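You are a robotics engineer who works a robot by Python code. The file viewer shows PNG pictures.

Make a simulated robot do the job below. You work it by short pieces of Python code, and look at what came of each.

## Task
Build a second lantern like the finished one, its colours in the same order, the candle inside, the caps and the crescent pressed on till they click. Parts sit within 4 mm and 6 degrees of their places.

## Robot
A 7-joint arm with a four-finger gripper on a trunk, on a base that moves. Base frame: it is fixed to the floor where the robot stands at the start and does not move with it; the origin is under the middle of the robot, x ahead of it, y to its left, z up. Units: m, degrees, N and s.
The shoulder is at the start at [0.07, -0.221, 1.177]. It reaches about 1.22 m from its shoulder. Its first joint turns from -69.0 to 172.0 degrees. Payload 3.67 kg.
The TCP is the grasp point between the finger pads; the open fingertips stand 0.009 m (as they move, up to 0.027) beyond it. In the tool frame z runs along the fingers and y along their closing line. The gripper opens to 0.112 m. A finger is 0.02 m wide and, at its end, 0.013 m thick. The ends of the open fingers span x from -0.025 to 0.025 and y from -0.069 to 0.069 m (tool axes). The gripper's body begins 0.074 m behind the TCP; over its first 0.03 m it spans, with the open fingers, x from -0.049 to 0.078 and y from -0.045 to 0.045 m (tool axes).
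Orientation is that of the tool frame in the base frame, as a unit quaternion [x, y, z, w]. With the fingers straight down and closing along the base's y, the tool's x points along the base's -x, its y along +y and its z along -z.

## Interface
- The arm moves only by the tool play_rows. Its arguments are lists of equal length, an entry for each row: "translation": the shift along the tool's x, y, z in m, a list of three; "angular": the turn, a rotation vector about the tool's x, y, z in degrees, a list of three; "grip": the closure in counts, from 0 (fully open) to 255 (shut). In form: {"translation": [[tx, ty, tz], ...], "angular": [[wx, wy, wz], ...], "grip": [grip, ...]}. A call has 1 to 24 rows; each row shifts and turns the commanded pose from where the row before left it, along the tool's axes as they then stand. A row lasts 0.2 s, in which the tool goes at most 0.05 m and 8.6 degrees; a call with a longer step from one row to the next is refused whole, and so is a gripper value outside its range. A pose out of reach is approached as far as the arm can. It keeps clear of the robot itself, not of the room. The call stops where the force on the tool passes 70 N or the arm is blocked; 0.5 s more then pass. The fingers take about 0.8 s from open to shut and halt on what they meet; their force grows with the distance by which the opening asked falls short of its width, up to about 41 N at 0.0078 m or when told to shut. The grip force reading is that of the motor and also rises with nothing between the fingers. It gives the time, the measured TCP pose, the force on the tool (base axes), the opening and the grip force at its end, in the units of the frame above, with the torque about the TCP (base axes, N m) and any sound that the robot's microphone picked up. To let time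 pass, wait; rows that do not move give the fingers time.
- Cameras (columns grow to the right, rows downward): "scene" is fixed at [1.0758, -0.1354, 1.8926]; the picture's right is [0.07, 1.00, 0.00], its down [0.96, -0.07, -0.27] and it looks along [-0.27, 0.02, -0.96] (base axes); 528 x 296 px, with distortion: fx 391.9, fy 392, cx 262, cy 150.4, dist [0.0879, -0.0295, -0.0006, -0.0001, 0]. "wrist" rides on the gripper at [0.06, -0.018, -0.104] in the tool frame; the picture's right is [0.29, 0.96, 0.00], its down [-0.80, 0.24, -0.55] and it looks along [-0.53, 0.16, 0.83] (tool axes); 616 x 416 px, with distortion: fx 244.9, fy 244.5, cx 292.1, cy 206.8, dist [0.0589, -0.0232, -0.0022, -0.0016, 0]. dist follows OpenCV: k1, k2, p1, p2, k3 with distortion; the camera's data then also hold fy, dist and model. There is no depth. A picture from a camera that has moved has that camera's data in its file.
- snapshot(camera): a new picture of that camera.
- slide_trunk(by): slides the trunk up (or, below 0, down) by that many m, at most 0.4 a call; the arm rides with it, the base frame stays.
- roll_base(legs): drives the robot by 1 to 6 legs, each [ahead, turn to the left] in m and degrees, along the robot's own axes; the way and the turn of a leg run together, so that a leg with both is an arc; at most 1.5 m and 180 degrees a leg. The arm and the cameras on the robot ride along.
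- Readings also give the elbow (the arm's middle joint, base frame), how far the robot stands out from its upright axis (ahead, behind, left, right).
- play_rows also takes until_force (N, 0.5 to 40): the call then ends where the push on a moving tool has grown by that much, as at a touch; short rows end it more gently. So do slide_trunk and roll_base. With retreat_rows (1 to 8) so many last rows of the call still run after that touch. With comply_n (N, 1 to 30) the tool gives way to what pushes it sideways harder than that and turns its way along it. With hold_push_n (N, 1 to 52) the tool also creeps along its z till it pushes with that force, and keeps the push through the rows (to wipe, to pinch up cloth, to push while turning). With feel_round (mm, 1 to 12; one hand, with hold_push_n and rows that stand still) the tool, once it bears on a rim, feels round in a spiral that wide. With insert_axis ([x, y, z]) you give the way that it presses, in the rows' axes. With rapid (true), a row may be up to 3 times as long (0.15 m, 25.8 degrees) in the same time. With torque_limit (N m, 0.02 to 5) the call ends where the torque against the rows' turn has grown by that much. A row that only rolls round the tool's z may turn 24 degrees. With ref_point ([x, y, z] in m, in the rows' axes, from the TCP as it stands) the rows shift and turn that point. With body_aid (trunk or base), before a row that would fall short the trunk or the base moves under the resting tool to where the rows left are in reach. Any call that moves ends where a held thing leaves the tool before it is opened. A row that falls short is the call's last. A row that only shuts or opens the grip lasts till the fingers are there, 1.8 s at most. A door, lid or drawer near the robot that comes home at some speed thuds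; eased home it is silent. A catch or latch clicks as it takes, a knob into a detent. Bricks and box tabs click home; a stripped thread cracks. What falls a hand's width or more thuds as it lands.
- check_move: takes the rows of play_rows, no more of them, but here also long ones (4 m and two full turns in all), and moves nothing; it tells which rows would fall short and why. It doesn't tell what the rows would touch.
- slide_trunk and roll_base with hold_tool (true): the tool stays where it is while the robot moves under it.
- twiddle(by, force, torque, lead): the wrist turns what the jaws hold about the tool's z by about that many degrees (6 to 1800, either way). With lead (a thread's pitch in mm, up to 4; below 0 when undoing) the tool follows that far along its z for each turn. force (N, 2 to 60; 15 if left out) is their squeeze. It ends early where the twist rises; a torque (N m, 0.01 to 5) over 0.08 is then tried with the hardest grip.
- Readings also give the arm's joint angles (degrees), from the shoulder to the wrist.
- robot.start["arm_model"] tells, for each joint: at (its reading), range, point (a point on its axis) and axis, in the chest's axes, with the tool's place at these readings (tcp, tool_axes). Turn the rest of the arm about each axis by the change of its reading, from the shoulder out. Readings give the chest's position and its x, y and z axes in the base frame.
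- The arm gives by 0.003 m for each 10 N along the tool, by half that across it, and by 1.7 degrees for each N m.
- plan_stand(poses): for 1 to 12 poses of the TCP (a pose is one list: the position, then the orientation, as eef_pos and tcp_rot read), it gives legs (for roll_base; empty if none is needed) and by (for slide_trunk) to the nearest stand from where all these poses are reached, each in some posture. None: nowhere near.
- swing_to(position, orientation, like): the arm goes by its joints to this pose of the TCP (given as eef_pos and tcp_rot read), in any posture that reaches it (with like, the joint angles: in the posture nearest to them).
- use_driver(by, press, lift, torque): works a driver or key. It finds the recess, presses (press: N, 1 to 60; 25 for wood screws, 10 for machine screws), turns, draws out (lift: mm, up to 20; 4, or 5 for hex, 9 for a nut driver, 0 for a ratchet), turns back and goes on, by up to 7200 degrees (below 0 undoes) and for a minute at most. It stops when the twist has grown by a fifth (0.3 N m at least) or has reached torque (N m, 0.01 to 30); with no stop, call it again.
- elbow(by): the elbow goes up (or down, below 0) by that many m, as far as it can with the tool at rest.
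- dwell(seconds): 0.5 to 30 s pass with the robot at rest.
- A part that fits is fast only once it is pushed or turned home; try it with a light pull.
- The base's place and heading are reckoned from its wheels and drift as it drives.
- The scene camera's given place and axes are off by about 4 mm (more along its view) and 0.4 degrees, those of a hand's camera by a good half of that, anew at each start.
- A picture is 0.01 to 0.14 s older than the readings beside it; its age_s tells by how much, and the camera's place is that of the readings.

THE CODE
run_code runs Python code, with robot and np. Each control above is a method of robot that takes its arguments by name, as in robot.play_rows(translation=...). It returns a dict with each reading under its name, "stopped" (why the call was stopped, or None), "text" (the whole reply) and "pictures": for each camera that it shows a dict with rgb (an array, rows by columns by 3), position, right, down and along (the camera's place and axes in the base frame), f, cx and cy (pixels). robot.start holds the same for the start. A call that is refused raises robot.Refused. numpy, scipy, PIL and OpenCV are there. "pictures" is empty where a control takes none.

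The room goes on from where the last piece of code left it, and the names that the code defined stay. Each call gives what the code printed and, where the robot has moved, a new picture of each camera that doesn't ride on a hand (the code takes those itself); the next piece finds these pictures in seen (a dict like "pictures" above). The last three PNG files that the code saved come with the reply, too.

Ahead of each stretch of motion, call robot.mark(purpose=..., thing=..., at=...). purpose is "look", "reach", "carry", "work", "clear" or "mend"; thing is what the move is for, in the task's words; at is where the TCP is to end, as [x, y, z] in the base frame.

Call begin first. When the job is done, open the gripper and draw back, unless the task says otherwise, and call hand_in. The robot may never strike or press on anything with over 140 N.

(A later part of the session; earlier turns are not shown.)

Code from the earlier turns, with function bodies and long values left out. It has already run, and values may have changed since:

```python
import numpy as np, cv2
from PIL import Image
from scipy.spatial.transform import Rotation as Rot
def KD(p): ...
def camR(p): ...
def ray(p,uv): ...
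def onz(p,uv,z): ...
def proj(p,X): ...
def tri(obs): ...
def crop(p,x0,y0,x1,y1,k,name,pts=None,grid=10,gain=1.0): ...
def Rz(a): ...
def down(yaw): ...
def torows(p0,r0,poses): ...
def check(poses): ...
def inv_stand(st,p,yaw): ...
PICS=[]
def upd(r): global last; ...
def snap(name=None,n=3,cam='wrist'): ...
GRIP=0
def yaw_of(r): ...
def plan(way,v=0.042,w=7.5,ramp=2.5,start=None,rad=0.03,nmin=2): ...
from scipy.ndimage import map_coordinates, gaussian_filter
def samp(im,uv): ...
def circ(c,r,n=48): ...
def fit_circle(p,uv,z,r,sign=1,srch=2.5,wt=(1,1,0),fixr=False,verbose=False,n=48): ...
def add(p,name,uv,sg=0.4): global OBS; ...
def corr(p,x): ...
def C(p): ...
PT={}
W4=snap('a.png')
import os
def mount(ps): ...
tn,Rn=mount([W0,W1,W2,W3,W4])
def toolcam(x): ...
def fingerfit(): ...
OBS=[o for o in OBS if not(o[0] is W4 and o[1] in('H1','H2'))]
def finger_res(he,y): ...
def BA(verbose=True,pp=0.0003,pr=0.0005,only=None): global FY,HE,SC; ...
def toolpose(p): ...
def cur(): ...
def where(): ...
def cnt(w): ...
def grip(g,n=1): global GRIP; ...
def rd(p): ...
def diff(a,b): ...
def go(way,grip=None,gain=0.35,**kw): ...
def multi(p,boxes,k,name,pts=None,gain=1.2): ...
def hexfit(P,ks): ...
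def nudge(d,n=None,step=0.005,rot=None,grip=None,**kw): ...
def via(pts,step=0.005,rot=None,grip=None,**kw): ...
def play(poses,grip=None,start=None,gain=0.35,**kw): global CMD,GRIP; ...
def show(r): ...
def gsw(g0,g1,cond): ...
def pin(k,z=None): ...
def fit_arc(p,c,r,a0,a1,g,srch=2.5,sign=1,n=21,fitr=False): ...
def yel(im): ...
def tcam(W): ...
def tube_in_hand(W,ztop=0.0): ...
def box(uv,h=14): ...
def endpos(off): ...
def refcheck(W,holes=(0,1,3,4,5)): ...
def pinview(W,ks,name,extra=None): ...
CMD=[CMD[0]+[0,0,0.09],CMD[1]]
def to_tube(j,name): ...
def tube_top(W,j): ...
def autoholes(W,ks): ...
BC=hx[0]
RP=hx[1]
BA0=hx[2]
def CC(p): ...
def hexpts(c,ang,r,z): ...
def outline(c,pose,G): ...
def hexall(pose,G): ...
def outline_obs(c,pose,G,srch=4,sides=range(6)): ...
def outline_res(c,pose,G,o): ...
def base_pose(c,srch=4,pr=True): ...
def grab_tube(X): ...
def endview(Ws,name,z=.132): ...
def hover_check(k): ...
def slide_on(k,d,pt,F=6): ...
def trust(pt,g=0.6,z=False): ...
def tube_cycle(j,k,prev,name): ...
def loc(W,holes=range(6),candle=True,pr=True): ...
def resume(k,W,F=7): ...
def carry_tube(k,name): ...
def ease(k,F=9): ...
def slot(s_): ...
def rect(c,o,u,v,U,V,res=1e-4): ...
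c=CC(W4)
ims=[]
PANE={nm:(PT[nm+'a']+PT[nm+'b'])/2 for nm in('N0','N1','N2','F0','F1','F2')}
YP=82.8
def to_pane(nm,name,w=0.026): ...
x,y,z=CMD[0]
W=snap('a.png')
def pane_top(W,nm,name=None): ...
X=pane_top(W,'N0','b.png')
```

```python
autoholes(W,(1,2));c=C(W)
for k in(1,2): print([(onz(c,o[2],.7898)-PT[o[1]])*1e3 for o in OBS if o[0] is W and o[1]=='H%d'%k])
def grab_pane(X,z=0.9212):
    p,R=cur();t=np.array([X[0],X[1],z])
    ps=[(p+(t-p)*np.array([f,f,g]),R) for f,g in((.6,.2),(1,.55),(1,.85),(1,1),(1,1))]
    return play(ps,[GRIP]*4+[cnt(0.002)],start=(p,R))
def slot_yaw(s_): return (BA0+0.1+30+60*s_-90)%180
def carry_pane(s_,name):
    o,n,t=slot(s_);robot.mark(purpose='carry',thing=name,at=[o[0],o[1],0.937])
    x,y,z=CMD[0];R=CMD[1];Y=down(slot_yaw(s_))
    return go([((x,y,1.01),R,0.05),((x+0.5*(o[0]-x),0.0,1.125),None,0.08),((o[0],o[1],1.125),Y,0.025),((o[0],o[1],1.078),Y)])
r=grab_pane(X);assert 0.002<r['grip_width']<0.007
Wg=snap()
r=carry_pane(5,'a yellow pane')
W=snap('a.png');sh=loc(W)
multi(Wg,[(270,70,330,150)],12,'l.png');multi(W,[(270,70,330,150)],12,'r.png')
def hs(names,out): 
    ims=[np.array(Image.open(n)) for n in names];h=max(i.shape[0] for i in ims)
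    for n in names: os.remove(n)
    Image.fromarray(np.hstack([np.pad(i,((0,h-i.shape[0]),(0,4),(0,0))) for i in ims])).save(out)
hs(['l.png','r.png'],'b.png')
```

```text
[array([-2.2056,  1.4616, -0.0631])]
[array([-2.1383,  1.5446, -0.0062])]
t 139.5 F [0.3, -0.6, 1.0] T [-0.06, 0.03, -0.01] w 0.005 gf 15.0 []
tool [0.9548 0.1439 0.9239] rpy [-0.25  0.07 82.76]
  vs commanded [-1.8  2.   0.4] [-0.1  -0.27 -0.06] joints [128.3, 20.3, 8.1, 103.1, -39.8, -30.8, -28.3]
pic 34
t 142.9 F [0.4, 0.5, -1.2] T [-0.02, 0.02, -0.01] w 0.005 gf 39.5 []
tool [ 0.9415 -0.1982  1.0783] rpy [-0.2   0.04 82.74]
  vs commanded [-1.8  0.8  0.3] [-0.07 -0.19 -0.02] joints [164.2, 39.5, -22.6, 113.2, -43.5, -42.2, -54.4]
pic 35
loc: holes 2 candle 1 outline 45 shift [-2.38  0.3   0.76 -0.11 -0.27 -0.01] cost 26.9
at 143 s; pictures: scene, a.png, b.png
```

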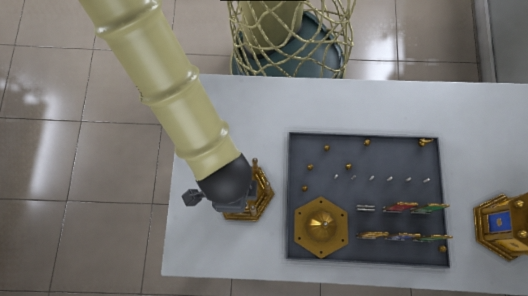

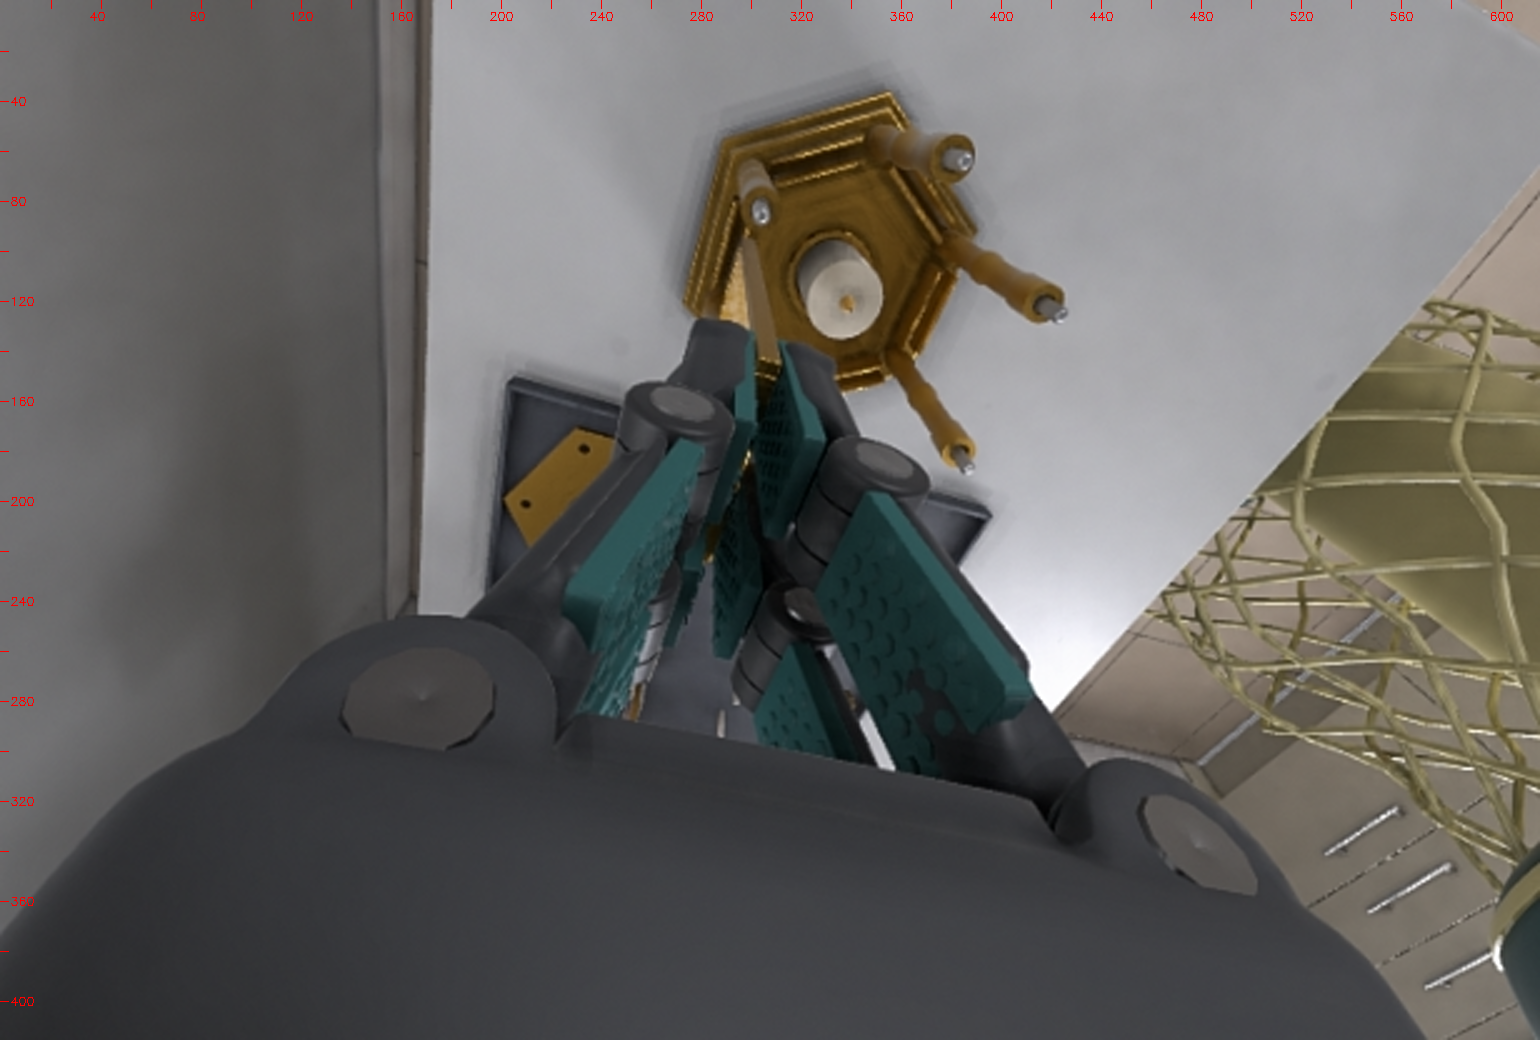

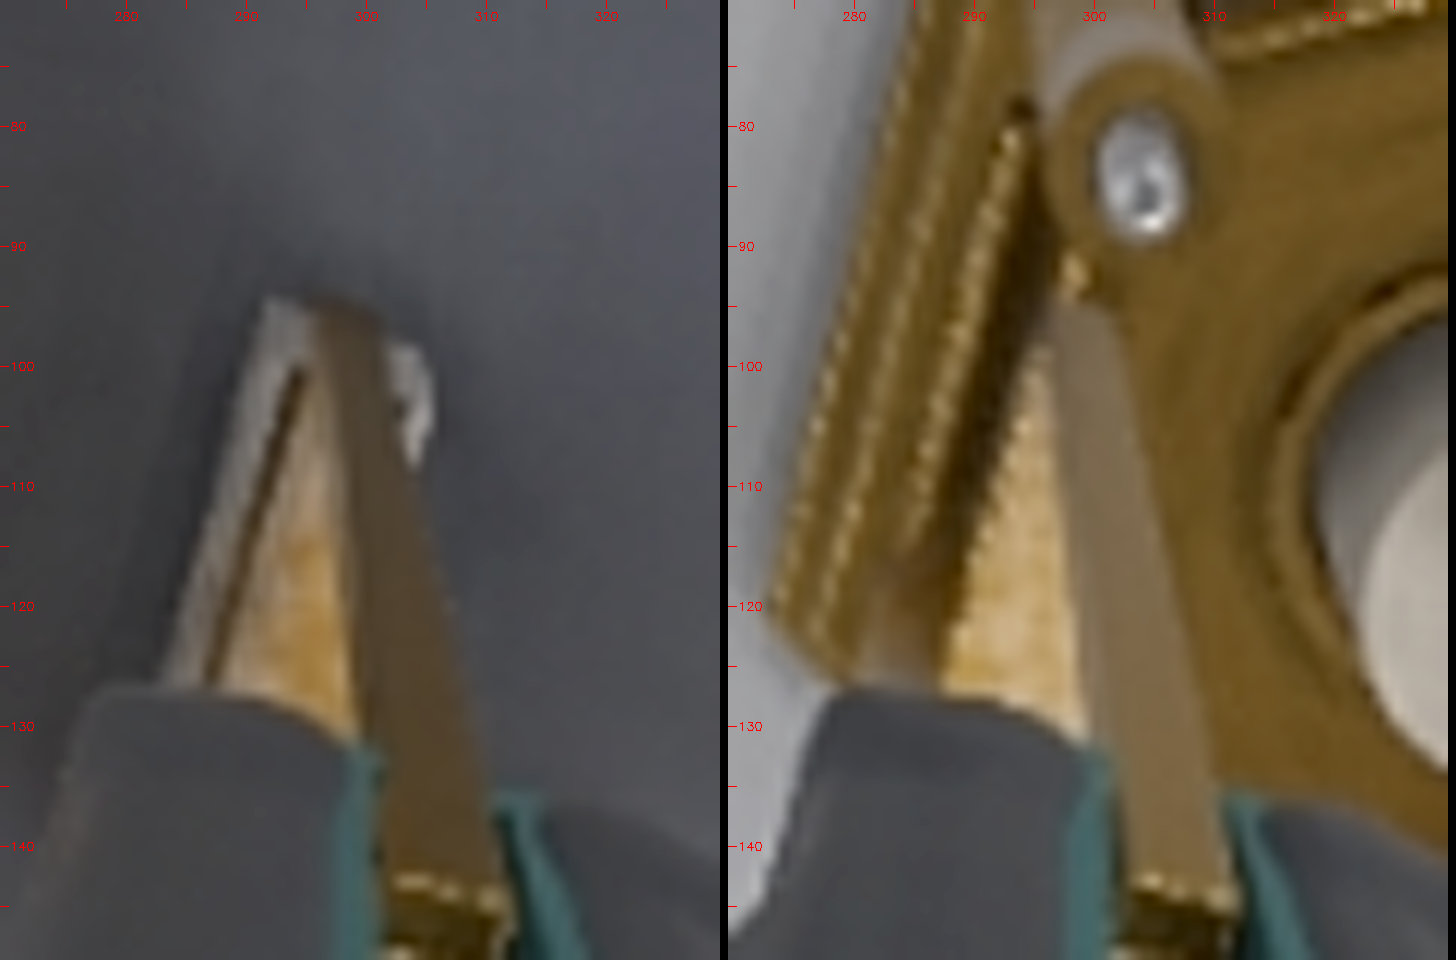

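```python
D=np.array([np.r_[toolpose(p)[1].inv().apply(p['tcp']-toolpose(p)[0])*1e3,(toolpose(p)[1].inv()*Rot.from_quat(p['q'])).as_rotvec(degrees=True)] for p in PICS])
print(D.mean(0),D.std(0));print(D[-3:])
c=W['cam_true']
for k,uv in {5:(304.5,85.8),4:(386,64),3:(423.7,126),2:(386.7,187.3)}.items(): print(k,proj(c,pin(k)))
pp=proj(c,[pin(k) for k in range(6)])
multi(W,[box(pp[k]) for k in (5,4,3,2)],13,'a.png',pts=pp)
```

```text
[ 0.182  -0.4387 -0.456   0.0329  0.0204 -0.0266] [0.7845 0.9954 0.8564 0.0757 0.0691 0.0669]
[[ 1.7383 -2.1376  0.062  -0.0251  0.0652  0.0946]
 [ 0.2329 -0.8836  0.3806  0.1621 -0.0115 -0.0251]
 [ 1.7441 -2.9693 -0.7672  0.0523  0.0245 -0.0381]]
5 [304.3574  85.5351]
4 [385.948   63.7495]
3 [424.2677 125.7079]
2 [387.0932 187.2482]
at 143 s; pictures: a.png
```

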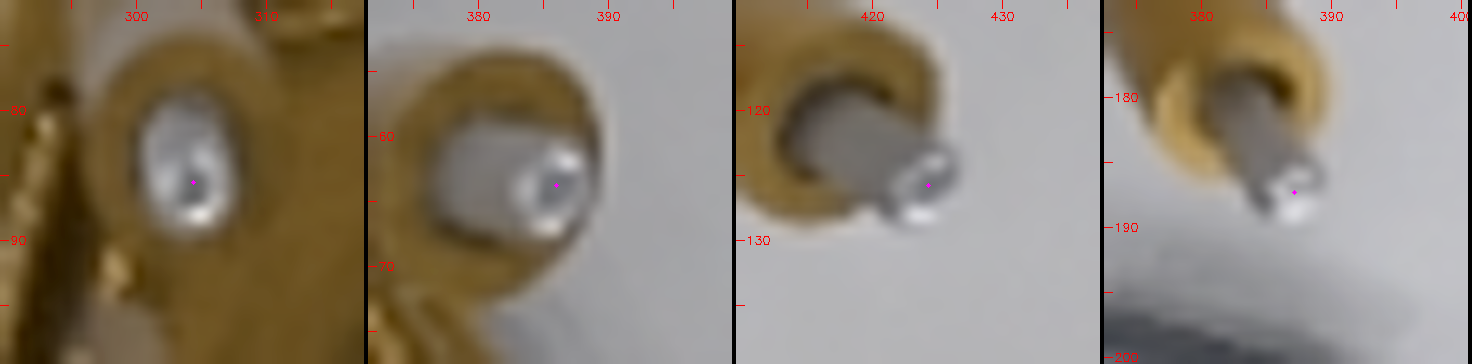

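```python
DEL=np.array([0.0016,-0.0006,0])
def fixcam(p):
    p=dict(p)
    if p['f']<300 and not p.get('fixed'):
        R=Rot.from_matrix(camR(p))*Rn.inv();p['position']=np.array(p['position'])+R.apply(DEL)-down(-7.2).apply(DEL);p['fixed']=True
    return p
def cur(): return toolpose(fixcam(robot.snapshot(camera='wrist')['pictures']['wrist']))
_snap=snap
def snap(name=None,n=3):
    p=_snap(name,n);p.update(fixcam(p));return p
CMD[0]=CMD[0]+np.array([0.0006,-0.0003,0])
W=snap();sh=loc(W);p,R=toolpose(W);pt=p-sh;print(pt,W['tcp'],CMD[0])
tc=tcam(W)
for z in (0.009,0.0105,0.012): print(onz(tc,(306.8,143.4),z)*1e3,onz(tc,(298.7,95.2),z+.128)*1e3,onz(tc,[(302.3,142.7),(311.3,144.3)],z)[:,1]*1e3)
o,n,t=slot(5);print(o,(pt-o)@n*1e3,(pt-o)@t*1e3)
```

```text
pic 36
loc: holes 1 candle 1 outline 42 shift [-0.47 -0.78  0.59  0.17 -0.07 -0.14] cost 17.3
[ 0.944  -0.1987  1.0777] [ 0.9442 -0.2003  1.0791] [ 0.9436 -0.1992  1.078 ]
[25.5962 -0.6198  9.    ] [ 24.9709  -0.8166 137.    ] [-2.7451  1.5451]
[25.1274 -0.3741 10.5   ] [ 24.7476  -0.7028 138.5   ] [-2.5277  1.8196]
[24.6586 -0.1284 12.    ] [ 24.5243  -0.5891 140.    ] [-2.3103  2.0941]
[ 0.9433 -0.199   0.    ] 0.7075510610832109 0.38656118727272015
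at 143 s; pictures: none, as the robot has not moved
```

```python
def lower_pane(s_,W,off,F=5):
    sh=loc(W);p,R=toolpose(W);pt=p-sh;trust(pt);o,n,t=slot(s_);b=pt+R.apply(off);d=(o-b)[:2]
    print('end to slot: across',round(d@n[:2]*1e3,1),'along',round(d@t[:2]*1e3,1),'z end',round(b[2],4))
    assert np.linalg.norm(d)<.005
    zs=0.8005+off[2]+sh[2]
    a=np.array([p[0]+d[0],p[1]+d[1],p[2]-0.003]);c=np.array([a[0],a[1],zs-0.005])
    ps=[(a,R)]+[(x,R) for x in np.linspace(a,c,16)[1:]]
    r=play(ps,start=(p,R),until_force=F)
    W=snap();sh=loc(W);p,R=toolpose(W);pt=p-sh;trust(pt)
    print('tool across',round((pt-o)@n*1e3,1),'along',round((pt-o)@t*1e3,1),'end z',round(pt[2]+off[2]*-1,4));return r,W,pt
r,W,pt=lower_pane(5,W,np.array([-0.0002,-0.0005,0.1385]))
crop(W,150,0,616,300,3,'a.png')
```

```text
loc: holes 1 candle 1 outline 42 shift [-0.47 -0.78  0.59  0.17 -0.07 -0.14] cost 17.3
true - commanded [0.4 0.5 0. ]
end to slot: across -1.7 along -0.5 z end 0.9392
t 149.5 F [0.1, -1.1, -1.1] T [-0.03, -0.01, 0.02] w 0.005 gf 38.8 ["stopped in row 16: the force on the tool changed by as much as was asked; the commanded pose now lies on the row's line, as far along as the tool got"]
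tool [ 0.9412 -0.2005  0.9382] rpy [-0.23  0.09 82.68]
  vs commanded [-0.6 -1.5  0. ] [-0.11 -0.19 -0.08] joints [148.3, 41.9, -20.7, 112.3, -47.5, -28.0, -51.0]
pic 37
loc: holes 1 candle 1 outline 29 shift [ 0.01 -0.49  0.96  0.47 -0.12  0.34] cost 16.2
true - commanded [-0.5 -0.8  0. ]
tool across -1.9 along -1.3 end z 0.7987
at 149 s; pictures: scene, a.png
```

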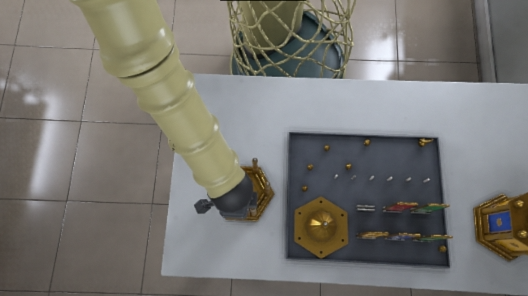

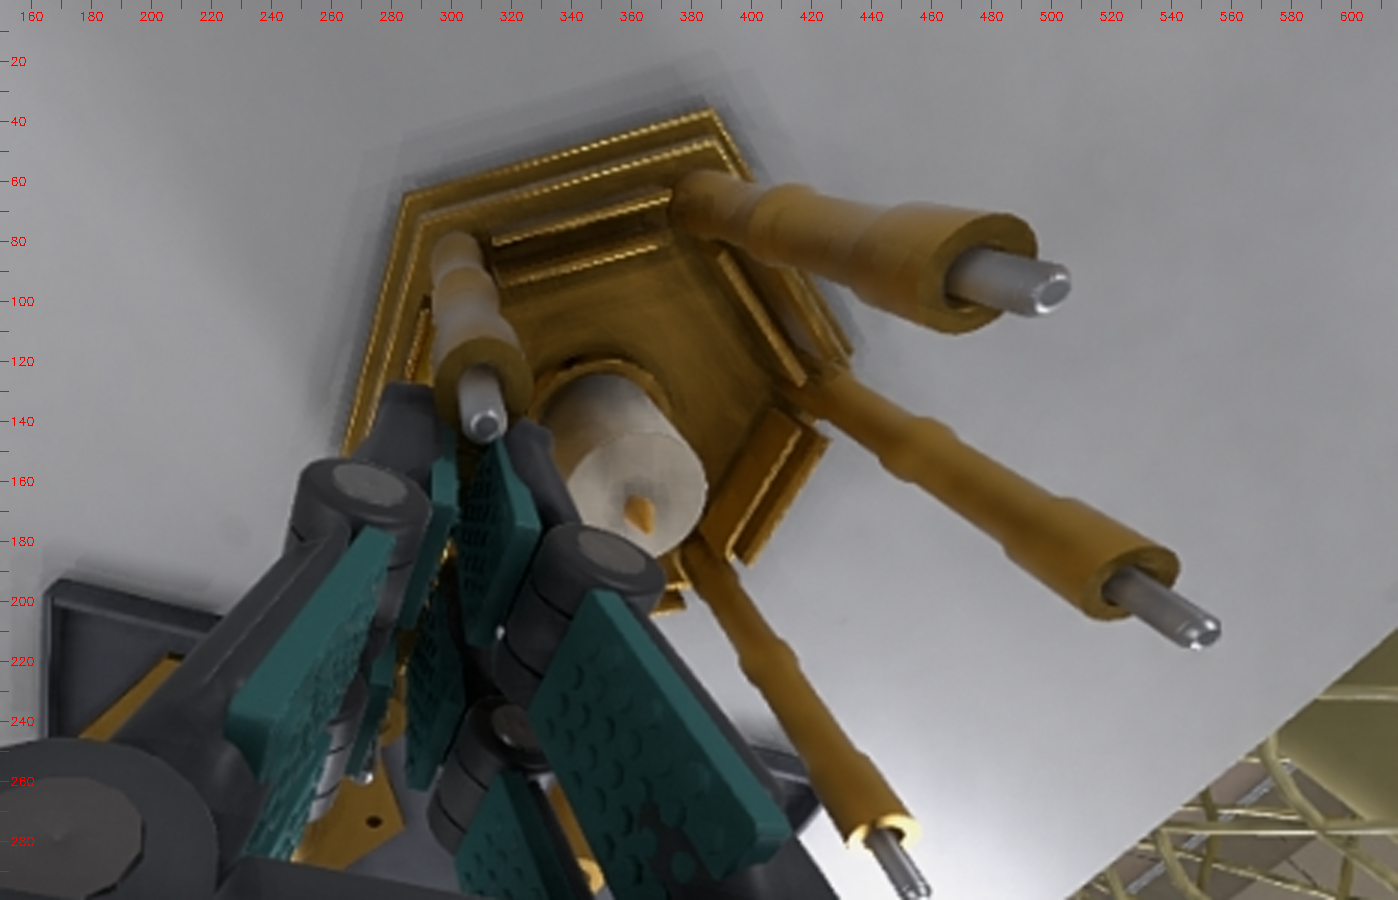

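```python
def pane_in_hand(W,ztop):
    tc=tcam(W);g=W['rgb'].astype(float)@[1,1,0];xs=np.arange(.0215,.0286,.0001)
    v=[np.mean(map_coordinates(g,proj(tc,[[x,y,ztop] for y in np.linspace(-.0018,.001,8)]).T[::-1],order=3)) for x in xs]
    v=np.array(v);k=np.argmax(v-gaussian_filter(v,10,mode='nearest'));print('near end x',round(xs[k]*1e3,1));return xs[k]-.025
print(pane_in_hand(Wg,.0105),pane_in_hand(PICS[36],.0105))
def pane_cycle(nm,s_,prev,name):
    x,y,z=CMD[0]
    robot.mark(purpose='clear',thing=prev,at=[x,y,0.99]);grip(cnt(0.018))
    to_pane(nm,name)
    W=snap();X=pane_top(W,nm);p,R=toolpose(W);trust(p-(X-PANE[nm]),.4)
    assert np.linalg.norm((X-p)[:2])<0.005
    r=grab_pane(X);assert 0.002<r['grip_width']<0.007
    Wg=snap();zt=(toolpose(Wg)[0][2]+Wg['tcp'][2])/2-0.9132;dx=pane_in_hand(Wg,zt);print('ztop',zt)
    r=carry_pane(s_,name);assert not r['stopped'] and r['grip_width']>0.002
    W=snap();tc=tcam(W)
    pts=proj(tc,[[.025+dx,y,z] for y in(-.0028,.002) for z in(zt,zt+.128)])
    multi(Wg,[(280,80,325,150)],12,'l.png',pts=pts);multi(W,[(280,80,325,150)],12,'r.png',pts=pts);hs(['l.png','r.png'],'b.png')
    assert abs(dx)<.0025
    r,W,pt=lower_pane(s_,W,np.array([dx-.0002,-0.0003,zt+.128]))
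    crop(W,0,0,616,300,2.5,'a.png');return r,W,pt
r,W,pt=pane_cycle('F0',3,'a yellow pane','the other yellow pane')
```

```text
near end x 22.0
near end x 22.0
-0.003000000000000006 -0.003000000000000006
t 150.2 F [0.0, 0.3, -0.6] T [0.02, 0.01, 0.01] w 0.0181 gf 0.0 ['mean force: [-0.05, 0.07, -0.02]']
t 153.4 F [-0.7, -0.9, -0.5] T [0.0, -0.01, 0.0] w 0.026 gf 0.1 []
tool [1.0315 0.1354 0.9492] rpy [ 0.08  0.02 83.35]
  vs commanded [ 0.2  1.7 -0.8] [-0.01  0.08  0.55] joints [127.0, 22.0, 7.8, 93.0, -32.6, -38.0, -39.6]
pic 38
pane [1.0326 0.1335 0.9132] -7.0 [16.2 18.8 12.1 11.6] vs known [ 1.3 -0.3  0. ] vs tool [  1.1  -1.9 -36. ]
true - commanded [-1.1  1.7  0. ]
t 155.1 F [0.6, -1.0, -0.6] T [-0.02, -0.05, 0.0] w 0.0052 gf 39.4 []
tool [1.0326 0.1323 0.9217] rpy [-0.04 -0.09 83.2 ]
  vs commanded [ 0.6 -0.4 -0.1] [ 0.08 -0.06  0.32] joints [124.5, 21.9, 7.7, 92.2, -32.8, -36.1, -39.6]
pic 39
near end x 24.7
ztop 0.008104542168282047
t 159.1 F [0.4, -1.5, -0.5] T [0.01, 0.03, 0.02] w 0.0052 gf 38.8 []
tool [ 0.8509 -0.239   1.0762] rpy [  0.11   0.04 142.83]
  vs commanded [ 1.6 -0.8 -1.8] [-0.11  0.04  0.06] joints [165.8, 26.9, -36.8, 124.8, -24.7, -29.6, -134.1]
pic 40
loc: holes 4 candle 1 outline 64 shift [ 1.56 -1.58 -1.42  0.5   0.42  0.56] cost 50.7
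true - commanded [-0.2  0.9  0. ]
end to slot: across 0.7 along 0.8 z end 0.9415
t 164.9 F [-0.1, 1.1, -0.2] T [0.14, -0.04, 0.0] w 0.0052 gf 39.4 ["stopped in row 15: the force on the tool changed by as much as was asked; the commanded pose now lies on the row's line, as far along as the tool got"]
tool [ 0.851  -0.241   0.9549] rpy [ -0.05  -0.06 142.8 ]
  vs commanded [ 1.2 -2.3 -0. ] [0.1  0.01 0.02] joints [151.6, 32.7, -34.1, 123.9, -26.8, -16.0, -132.2]
pic 41
loc: holes 2 candle 1 outline 44 shift [ 1.38 -1.11 -0.15  0.76  0.22  0.31] cost 20.2
true - commanded [-0.3 -0.9  0. ]
tool across 1.1 along 1.2 end z 0.8189
at 165 s; pictures: scene, b.png, a.png
```

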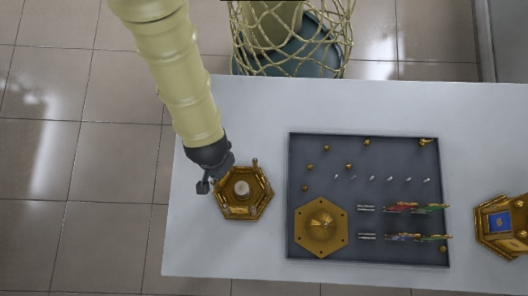

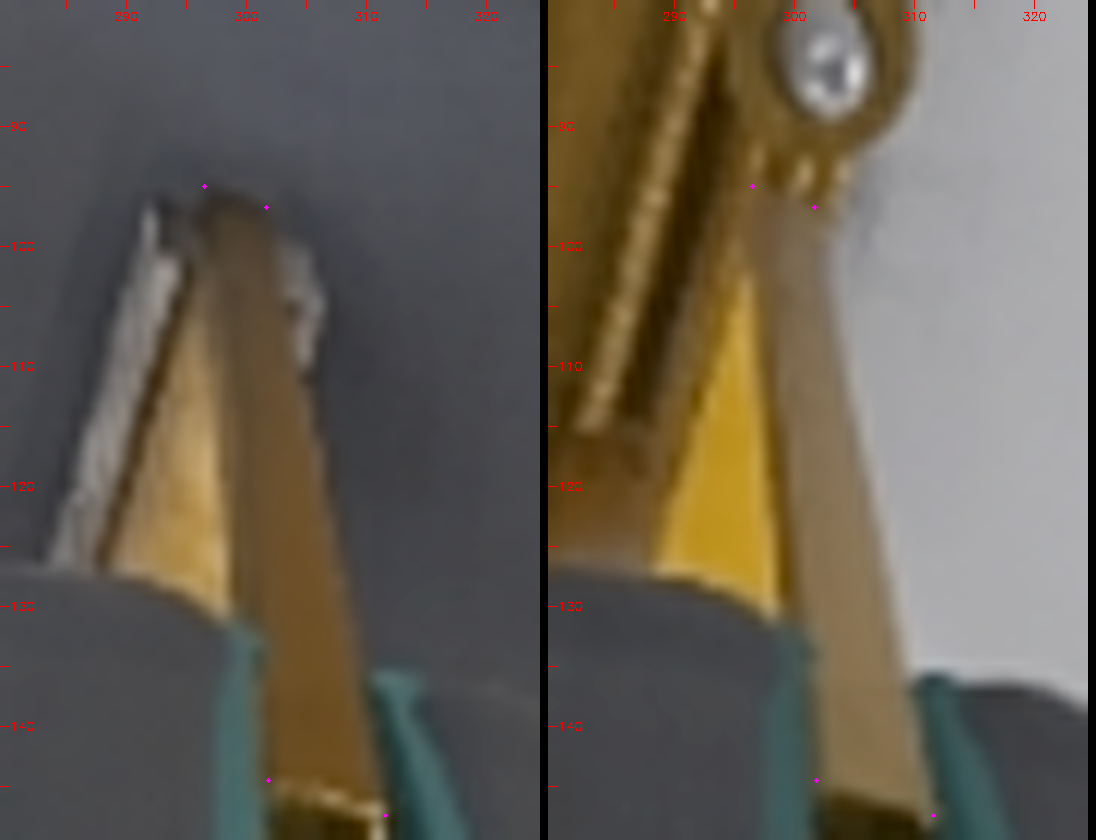

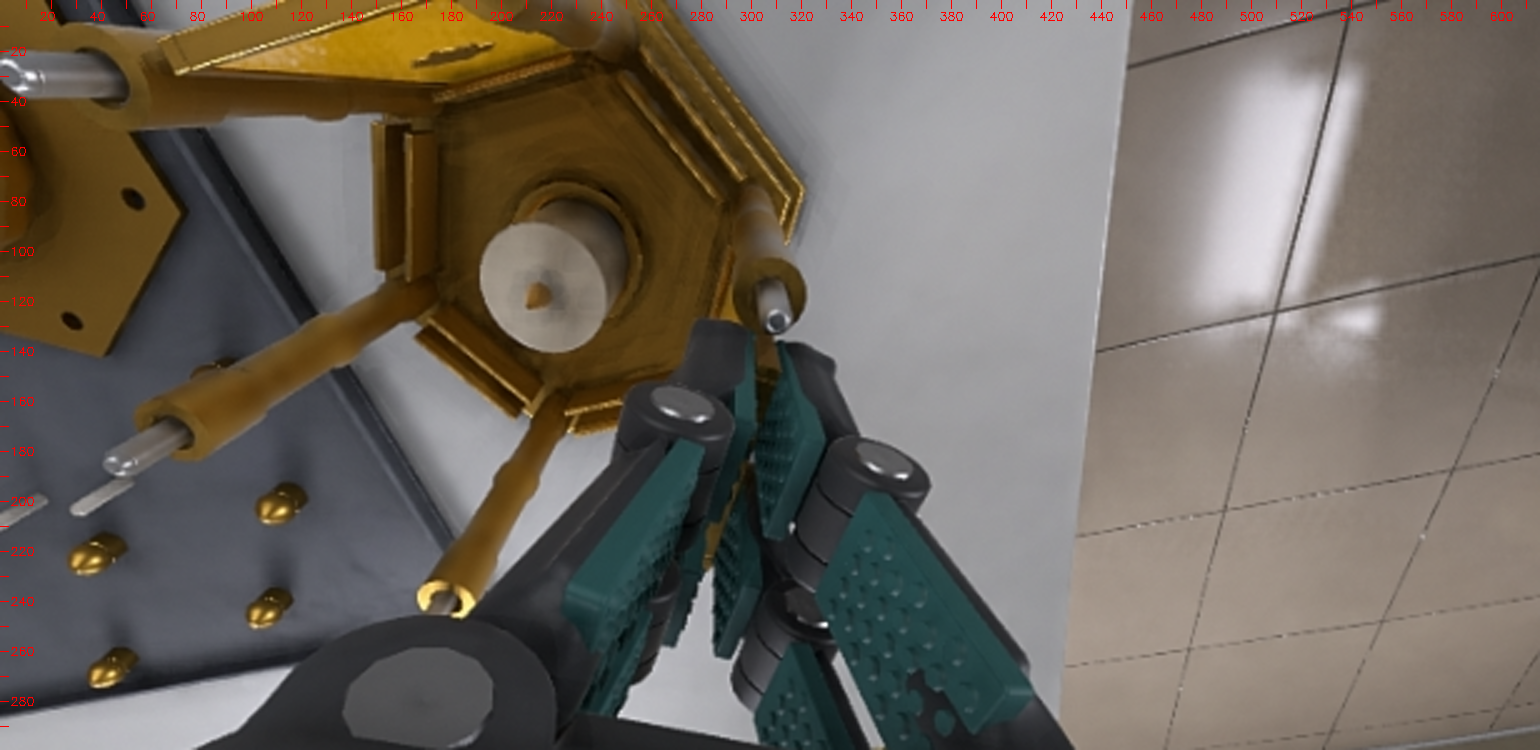

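```python
def seat_pane(s_,pt,zend,F=8,off=(0,0)):
    o,n,t=slot(s_);d=-(((pt-o)@n-off[0])*n+((pt-o)@t-off[1])*t);p,R=cur();print(d)
    a=p+d;r=play([(a,R)]+[(x,R) for x in np.linspace(a,a-[0,0,zend-0.795],6)[1:]],start=(p,R),until_force=F)
    W=snap();sh=loc(W);p,R=toolpose(W);pt2=p-sh;trust(pt2)
    print('tool across',round((pt2-o)@n*1e3,1),'along',round((pt2-o)@t*1e3,1),'end z',round(zend+pt2[2]-pt[2],4));return r,W,pt2
DEL=np.array([0.001,-0.0008,0])
r,W,pt=seat_pane(3,pt,0.8189,off=(0,0.0004))
crop(W,0,0,616,300,2.5,'a.png')
```

```text
[ 0.      0.0014 -0.    ]
t 166.8 F [-0.8, 0.7, 0.0] T [-0.01, -0.04, 0.01] w 0.0052 gf 39.6 ["stopped in row 6: the force on the tool changed by as much as was asked; the commanded pose now lies on the row's line, as far along as the tool got"]
tool [ 0.8506 -0.2407  0.9378] rpy [  0.01  -0.07 142.75]
  vs commanded [ 0.8 -2.6  0. ] [ 0.04  0.06 -0.02] joints [149.2, 33.4, -33.3, 123.4, -27.3, -14.4, -131.6]
pic 42
loc: holes 2 candle 1 outline 41 shift [ 0.52 -0.85  0.44  0.38  0.23  0.49] cost 17.2
true - commanded [ 0.2 -1.3  0. ]
tool across 0.9 along 1.6 end z 0.8012
at 167 s; pictures: scene, a.png
```

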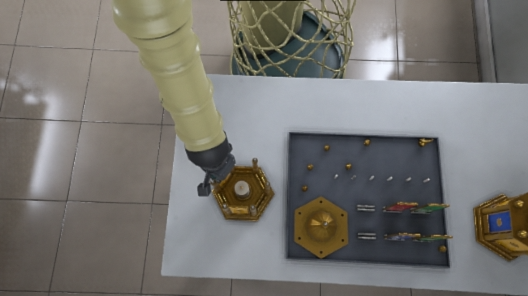

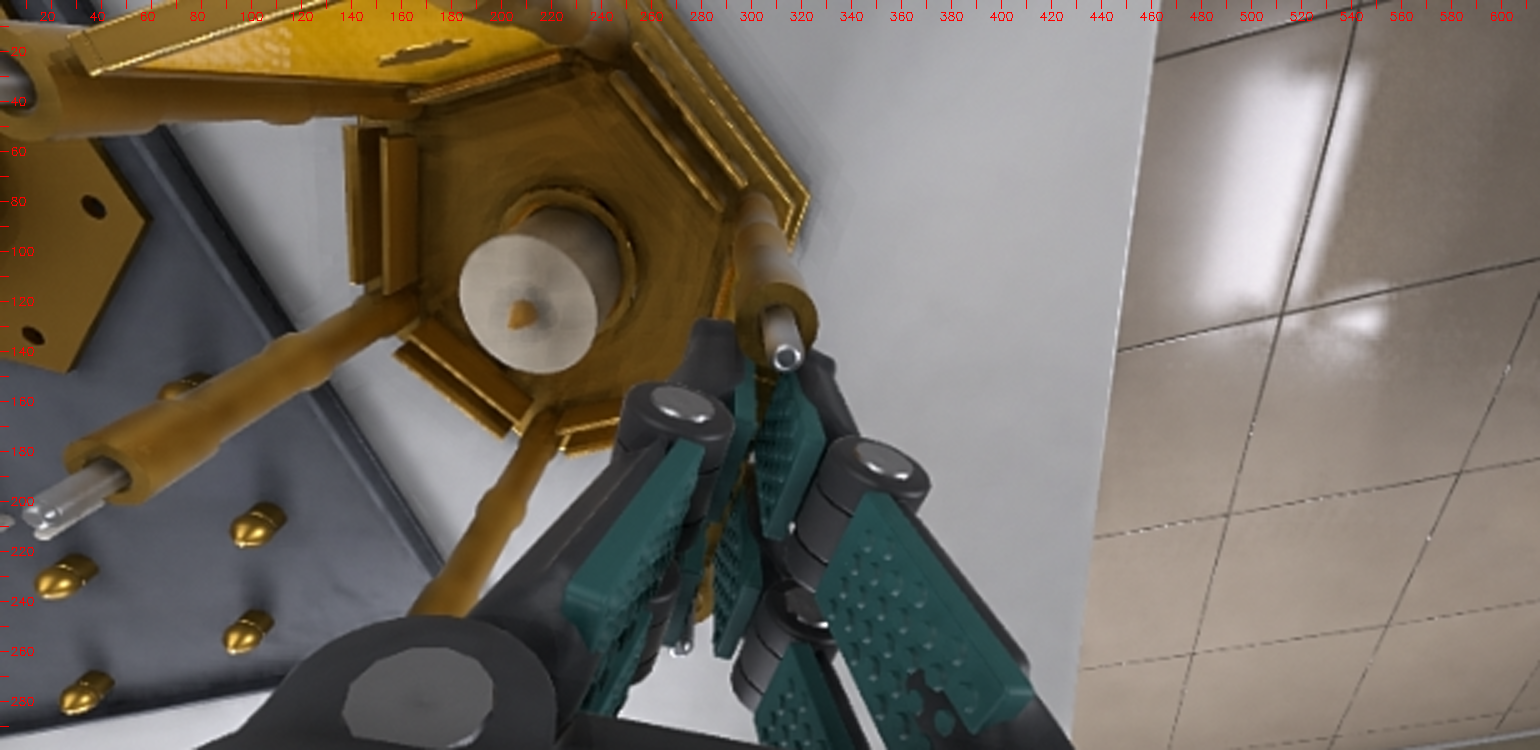

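```python
def pane_in_hand(W,ztop):
    tc=tcam(W);g=W['rgb'].astype(float)@[1,1,0];xs=np.arange(.020,.030,.0001)
    v=np.array([np.mean(map_coordinates(g,proj(tc,[[x,y,ztop] for y in np.linspace(-.0018,.001,8)]).T[::-1],order=3)) for x in xs])
    s_=np.where((xs>.0232)&(xs<.027),v-gaussian_filter(v,10,mode='nearest'),-1e9);k=np.argmax(s_);print('near end x',round(xs[k]*1e3,1));return xs[k]-.025
lower_pane.__defaults__=(8,)
r,W,pt=pane_cycle('N1',1,'the other yellow pane','the red pane')
```

```text
t 167.4 F [-0.4, -0.3, -0.2] T [-0.02, -0.03, 0.03] w 0.0177 gf 0.0 ['mean force: [-0.11, -0.32, 0.08]']
t 171.2 F [1.7, 0.3, 0.2] T [-0.01, 0.0, 0.02] w 0.0259 gf 0.1 []
tool [0.9645 0.2188 0.9491] rpy [-0.12 -0.05 82.69]
  vs commanded [-2.4  2.1 -0.9] [ 0.03 -0.13 -0.11] joints [128.0, -4.7, -7.7, 97.4, 16.9, -32.2, -68.2]
pic 43
pane [0.9661 0.2165 0.9132] -7.5 [ 9.1 16.2  9.1 13.6] vs known [-0.8 -0.2  0. ] vs tool [  1.6  -2.3 -35.9]
true - commanded [-1.2  2.   0. ]
t 173.0 F [0.4, -0.5, 0.1] T [-0.01, 0.0, -0.02] w 0.0053 gf 39.3 []
tool [0.9664 0.2151 0.9199] rpy [ 0.15  0.05 82.81]
  vs commanded [-1.2 -0.4 -2. ] [-0.03  0.17  0.03] joints [125.3, -4.3, -7.9, 96.4, 17.8, -30.6, -69.3]
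pic 44
near end x 23.3
ztop 0.007564815306351447
t 176.6 F [0.5, -0.7, -1.0] T [0.01, 0.0, -0.02] w 0.0053 gf 39.2 []
tool [ 0.8623 -0.1382  1.0782] rpy [ 0.04  0.1  22.8 ]
  vs commanded [ 0.  -1.   0.2] [-0.    0.1   0.04] joints [149.5, 4.7, -35.9, 125.2, 28.5, -30.3, -51.7]
pic 45
loc: holes 0 candle 1 outline 51 shift [-0.27 -0.05  0.11  0.01 -0.01  0.03] cost 14.7
true - commanded [ 0.3 -0.8  0. ]
end to slot: across 1.2 along 1.6 z end 0.9426
t 183.2 F [-1.1, 0.0, 1.6] T [0.02, 0.06, 0.04] w 0.0053 gf 39.0 ["stopped in row 16: the force on the tool changed by as much as was asked; the commanded pose now lies on the row's line, as far along as the tool got"]
tool [ 0.8599 -0.1382  0.9362] rpy [ 0.14 -0.03 22.95]
  vs commanded [-0.9 -0.9 -0. ] [0.14 0.01 0.18] joints [138.2, 16.4, -28.0, 123.8, 30.9, -14.4, -54.3]
pic 46
loc: holes 1 candle 1 outline 29 shift [-1.03 -0.78  0.27 -0.16 -0.02  0.03] cost 29.4
true - commanded [0.2 0.  0. ]
tool across 0.3 along 1.4 end z 0.8004
at 183 s; pictures: scene, b.png, a.png
```

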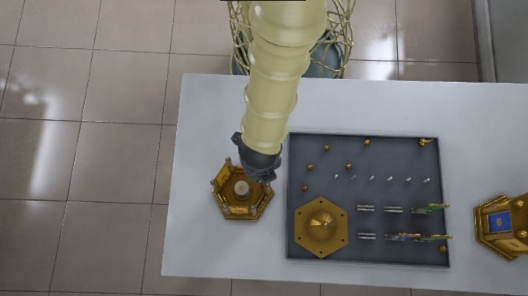

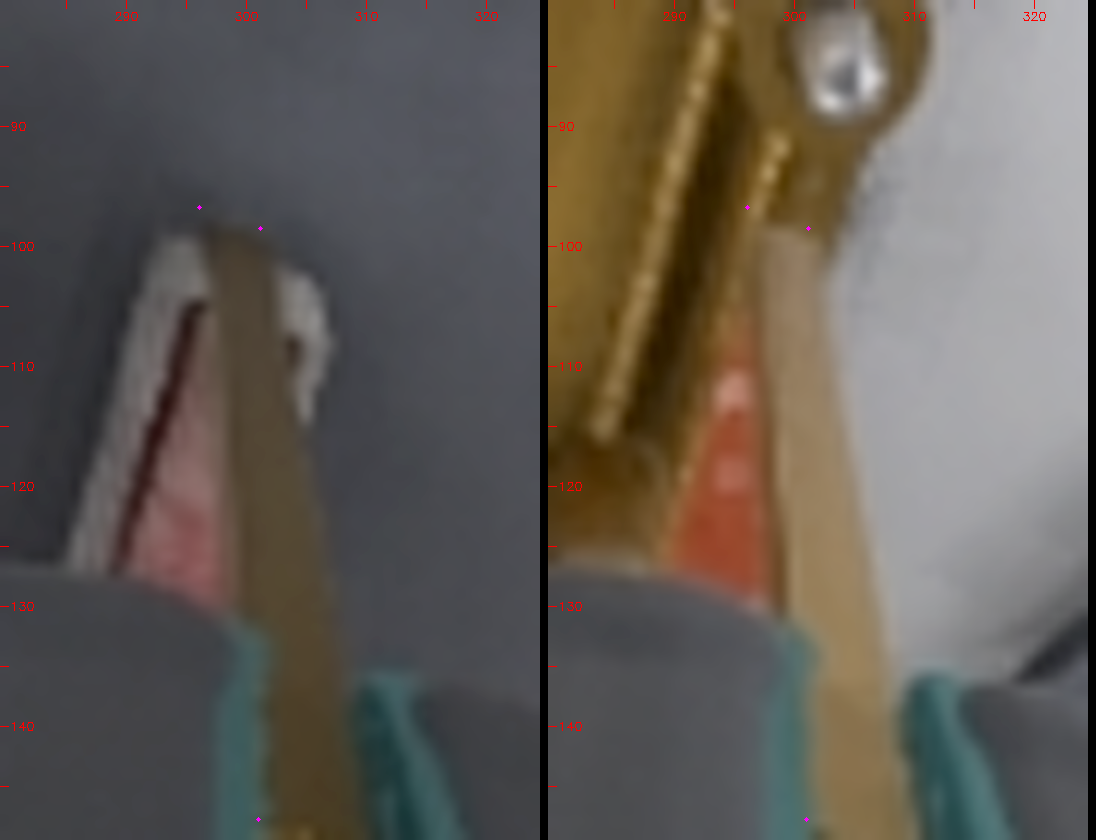

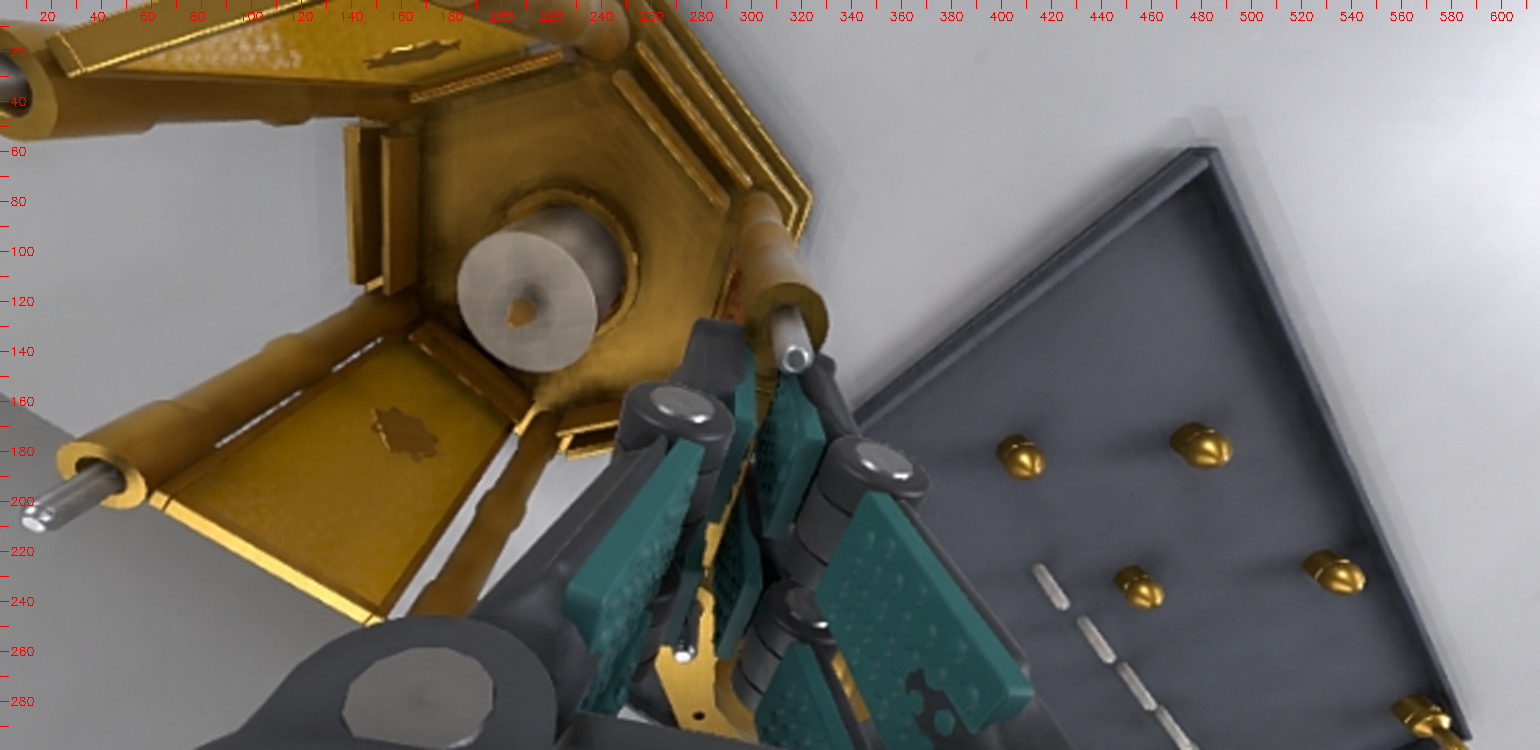

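```python
def grab_pane(X,z=0.9212):
    p,R=cur();t=np.array([X[0],X[1],z]);k=np.array([.6,.5,1])
    ps=[(p+(t-p)*k*np.array([f,f,g]),R) for f,g in((.6,.2),(1,.55),(1,.85),(1,1),(1,1))]
    return play(ps,[GRIP]*4+[cnt(0.002)],start=(p,R))
r,W,pt=pane_cycle('F1',4,'the red pane','the blue pane')
```

```text
t 183.7 F [0.7, -0.7, 0.2] T [-0.01, -0.01, 0.0] w 0.0177 gf 0.0 ['mean force: [0.27, -0.06, 0.54]']
t 187.2 F [0.9, 0.2, 0.2] T [0.03, -0.05, -0.03] w 0.0261 gf 0.0 []
tool [1.0372 0.2094 0.9491] rpy [ 0.    0.19 82.94]
  vs commanded [-3.   1.9 -0.9] [-0.19  0.03  0.14] joints [123.7, -1.0, -9.3, 86.8, 13.2, -38.1, -67.8]
pic 47
pane [1.0396 0.2074 0.9132] -7.1 [13.3 19.8 10.3 12.1] vs known [-0.7 -0.1  0. ] vs tool [  2.3  -2.1 -35.9]
true - commanded [-1.9  1.8  0. ]
t 189.0 F [-0.9, 0.0, 1.0] T [0.04, 0.08, -0.04] w 0.0053 gf 39.3 []
tool [1.0414 0.2086 0.9219] rpy [-0.12  0.12 82.87]
  vs commanded [ 1.   1.1 -0.1] [-0.1  -0.11  0.05] joints [121.1, -0.9, -9.5, 85.6, 14.2, -36.7, -68.6]
pic 48
near end x 24.6
ztop 0.00938421672380274
t 193.2 F [0.4, -0.2, -0.8] T [-0.01, -0.02, 0.0] w 0.0053 gf 39.1 []
tool [ 0.9092 -0.2458  1.0798] rpy [-0.33  0.23 23.07]
  vs commanded [ 1.6 -0.1  1.8] [-0.39  0.08  0.31] joints [149.1, 13.9, -43.3, 116.7, 21.1, -33.3, -54.7]
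pic 49
loc: holes 2 candle 1 outline 40 shift [-0.1   0.07  0.24  0.02  0.05  0.07] cost 13.9
true - commanded [ 1.4 -0.2  0. ]
end to slot: across -1.9 along -1.5 z end 0.9422
t 199.7 F [0.7, -2.0, -1.1] T [-0.24, 0.0, -0.08] w 0.0053 gf 38.8 ["stopped in row 16: the force on the tool changed by as much as was asked; the commanded pose now lies on the row's line, as far along as the tool got"]
tool [ 0.9055 -0.2435  0.9366] rpy [-0.76  0.18 22.84]
  vs commanded [-1.2  0.3  0. ] [-0.71 -0.14  0.03] joints [138.7, 23.7, -35.7, 116.1, 23.3, -18.9, -56.3]
pic 50
loc: holes 0 candle 1 outline 19 shift [-0.17 -0.85  1.23  0.13  0.03  0.05] cost 11.2
true - commanded [-0.9  1.1  0. ]
tool across -3.6 along -0.6 end z 0.798
at 200 s; pictures: scene, b.png, a.png
```

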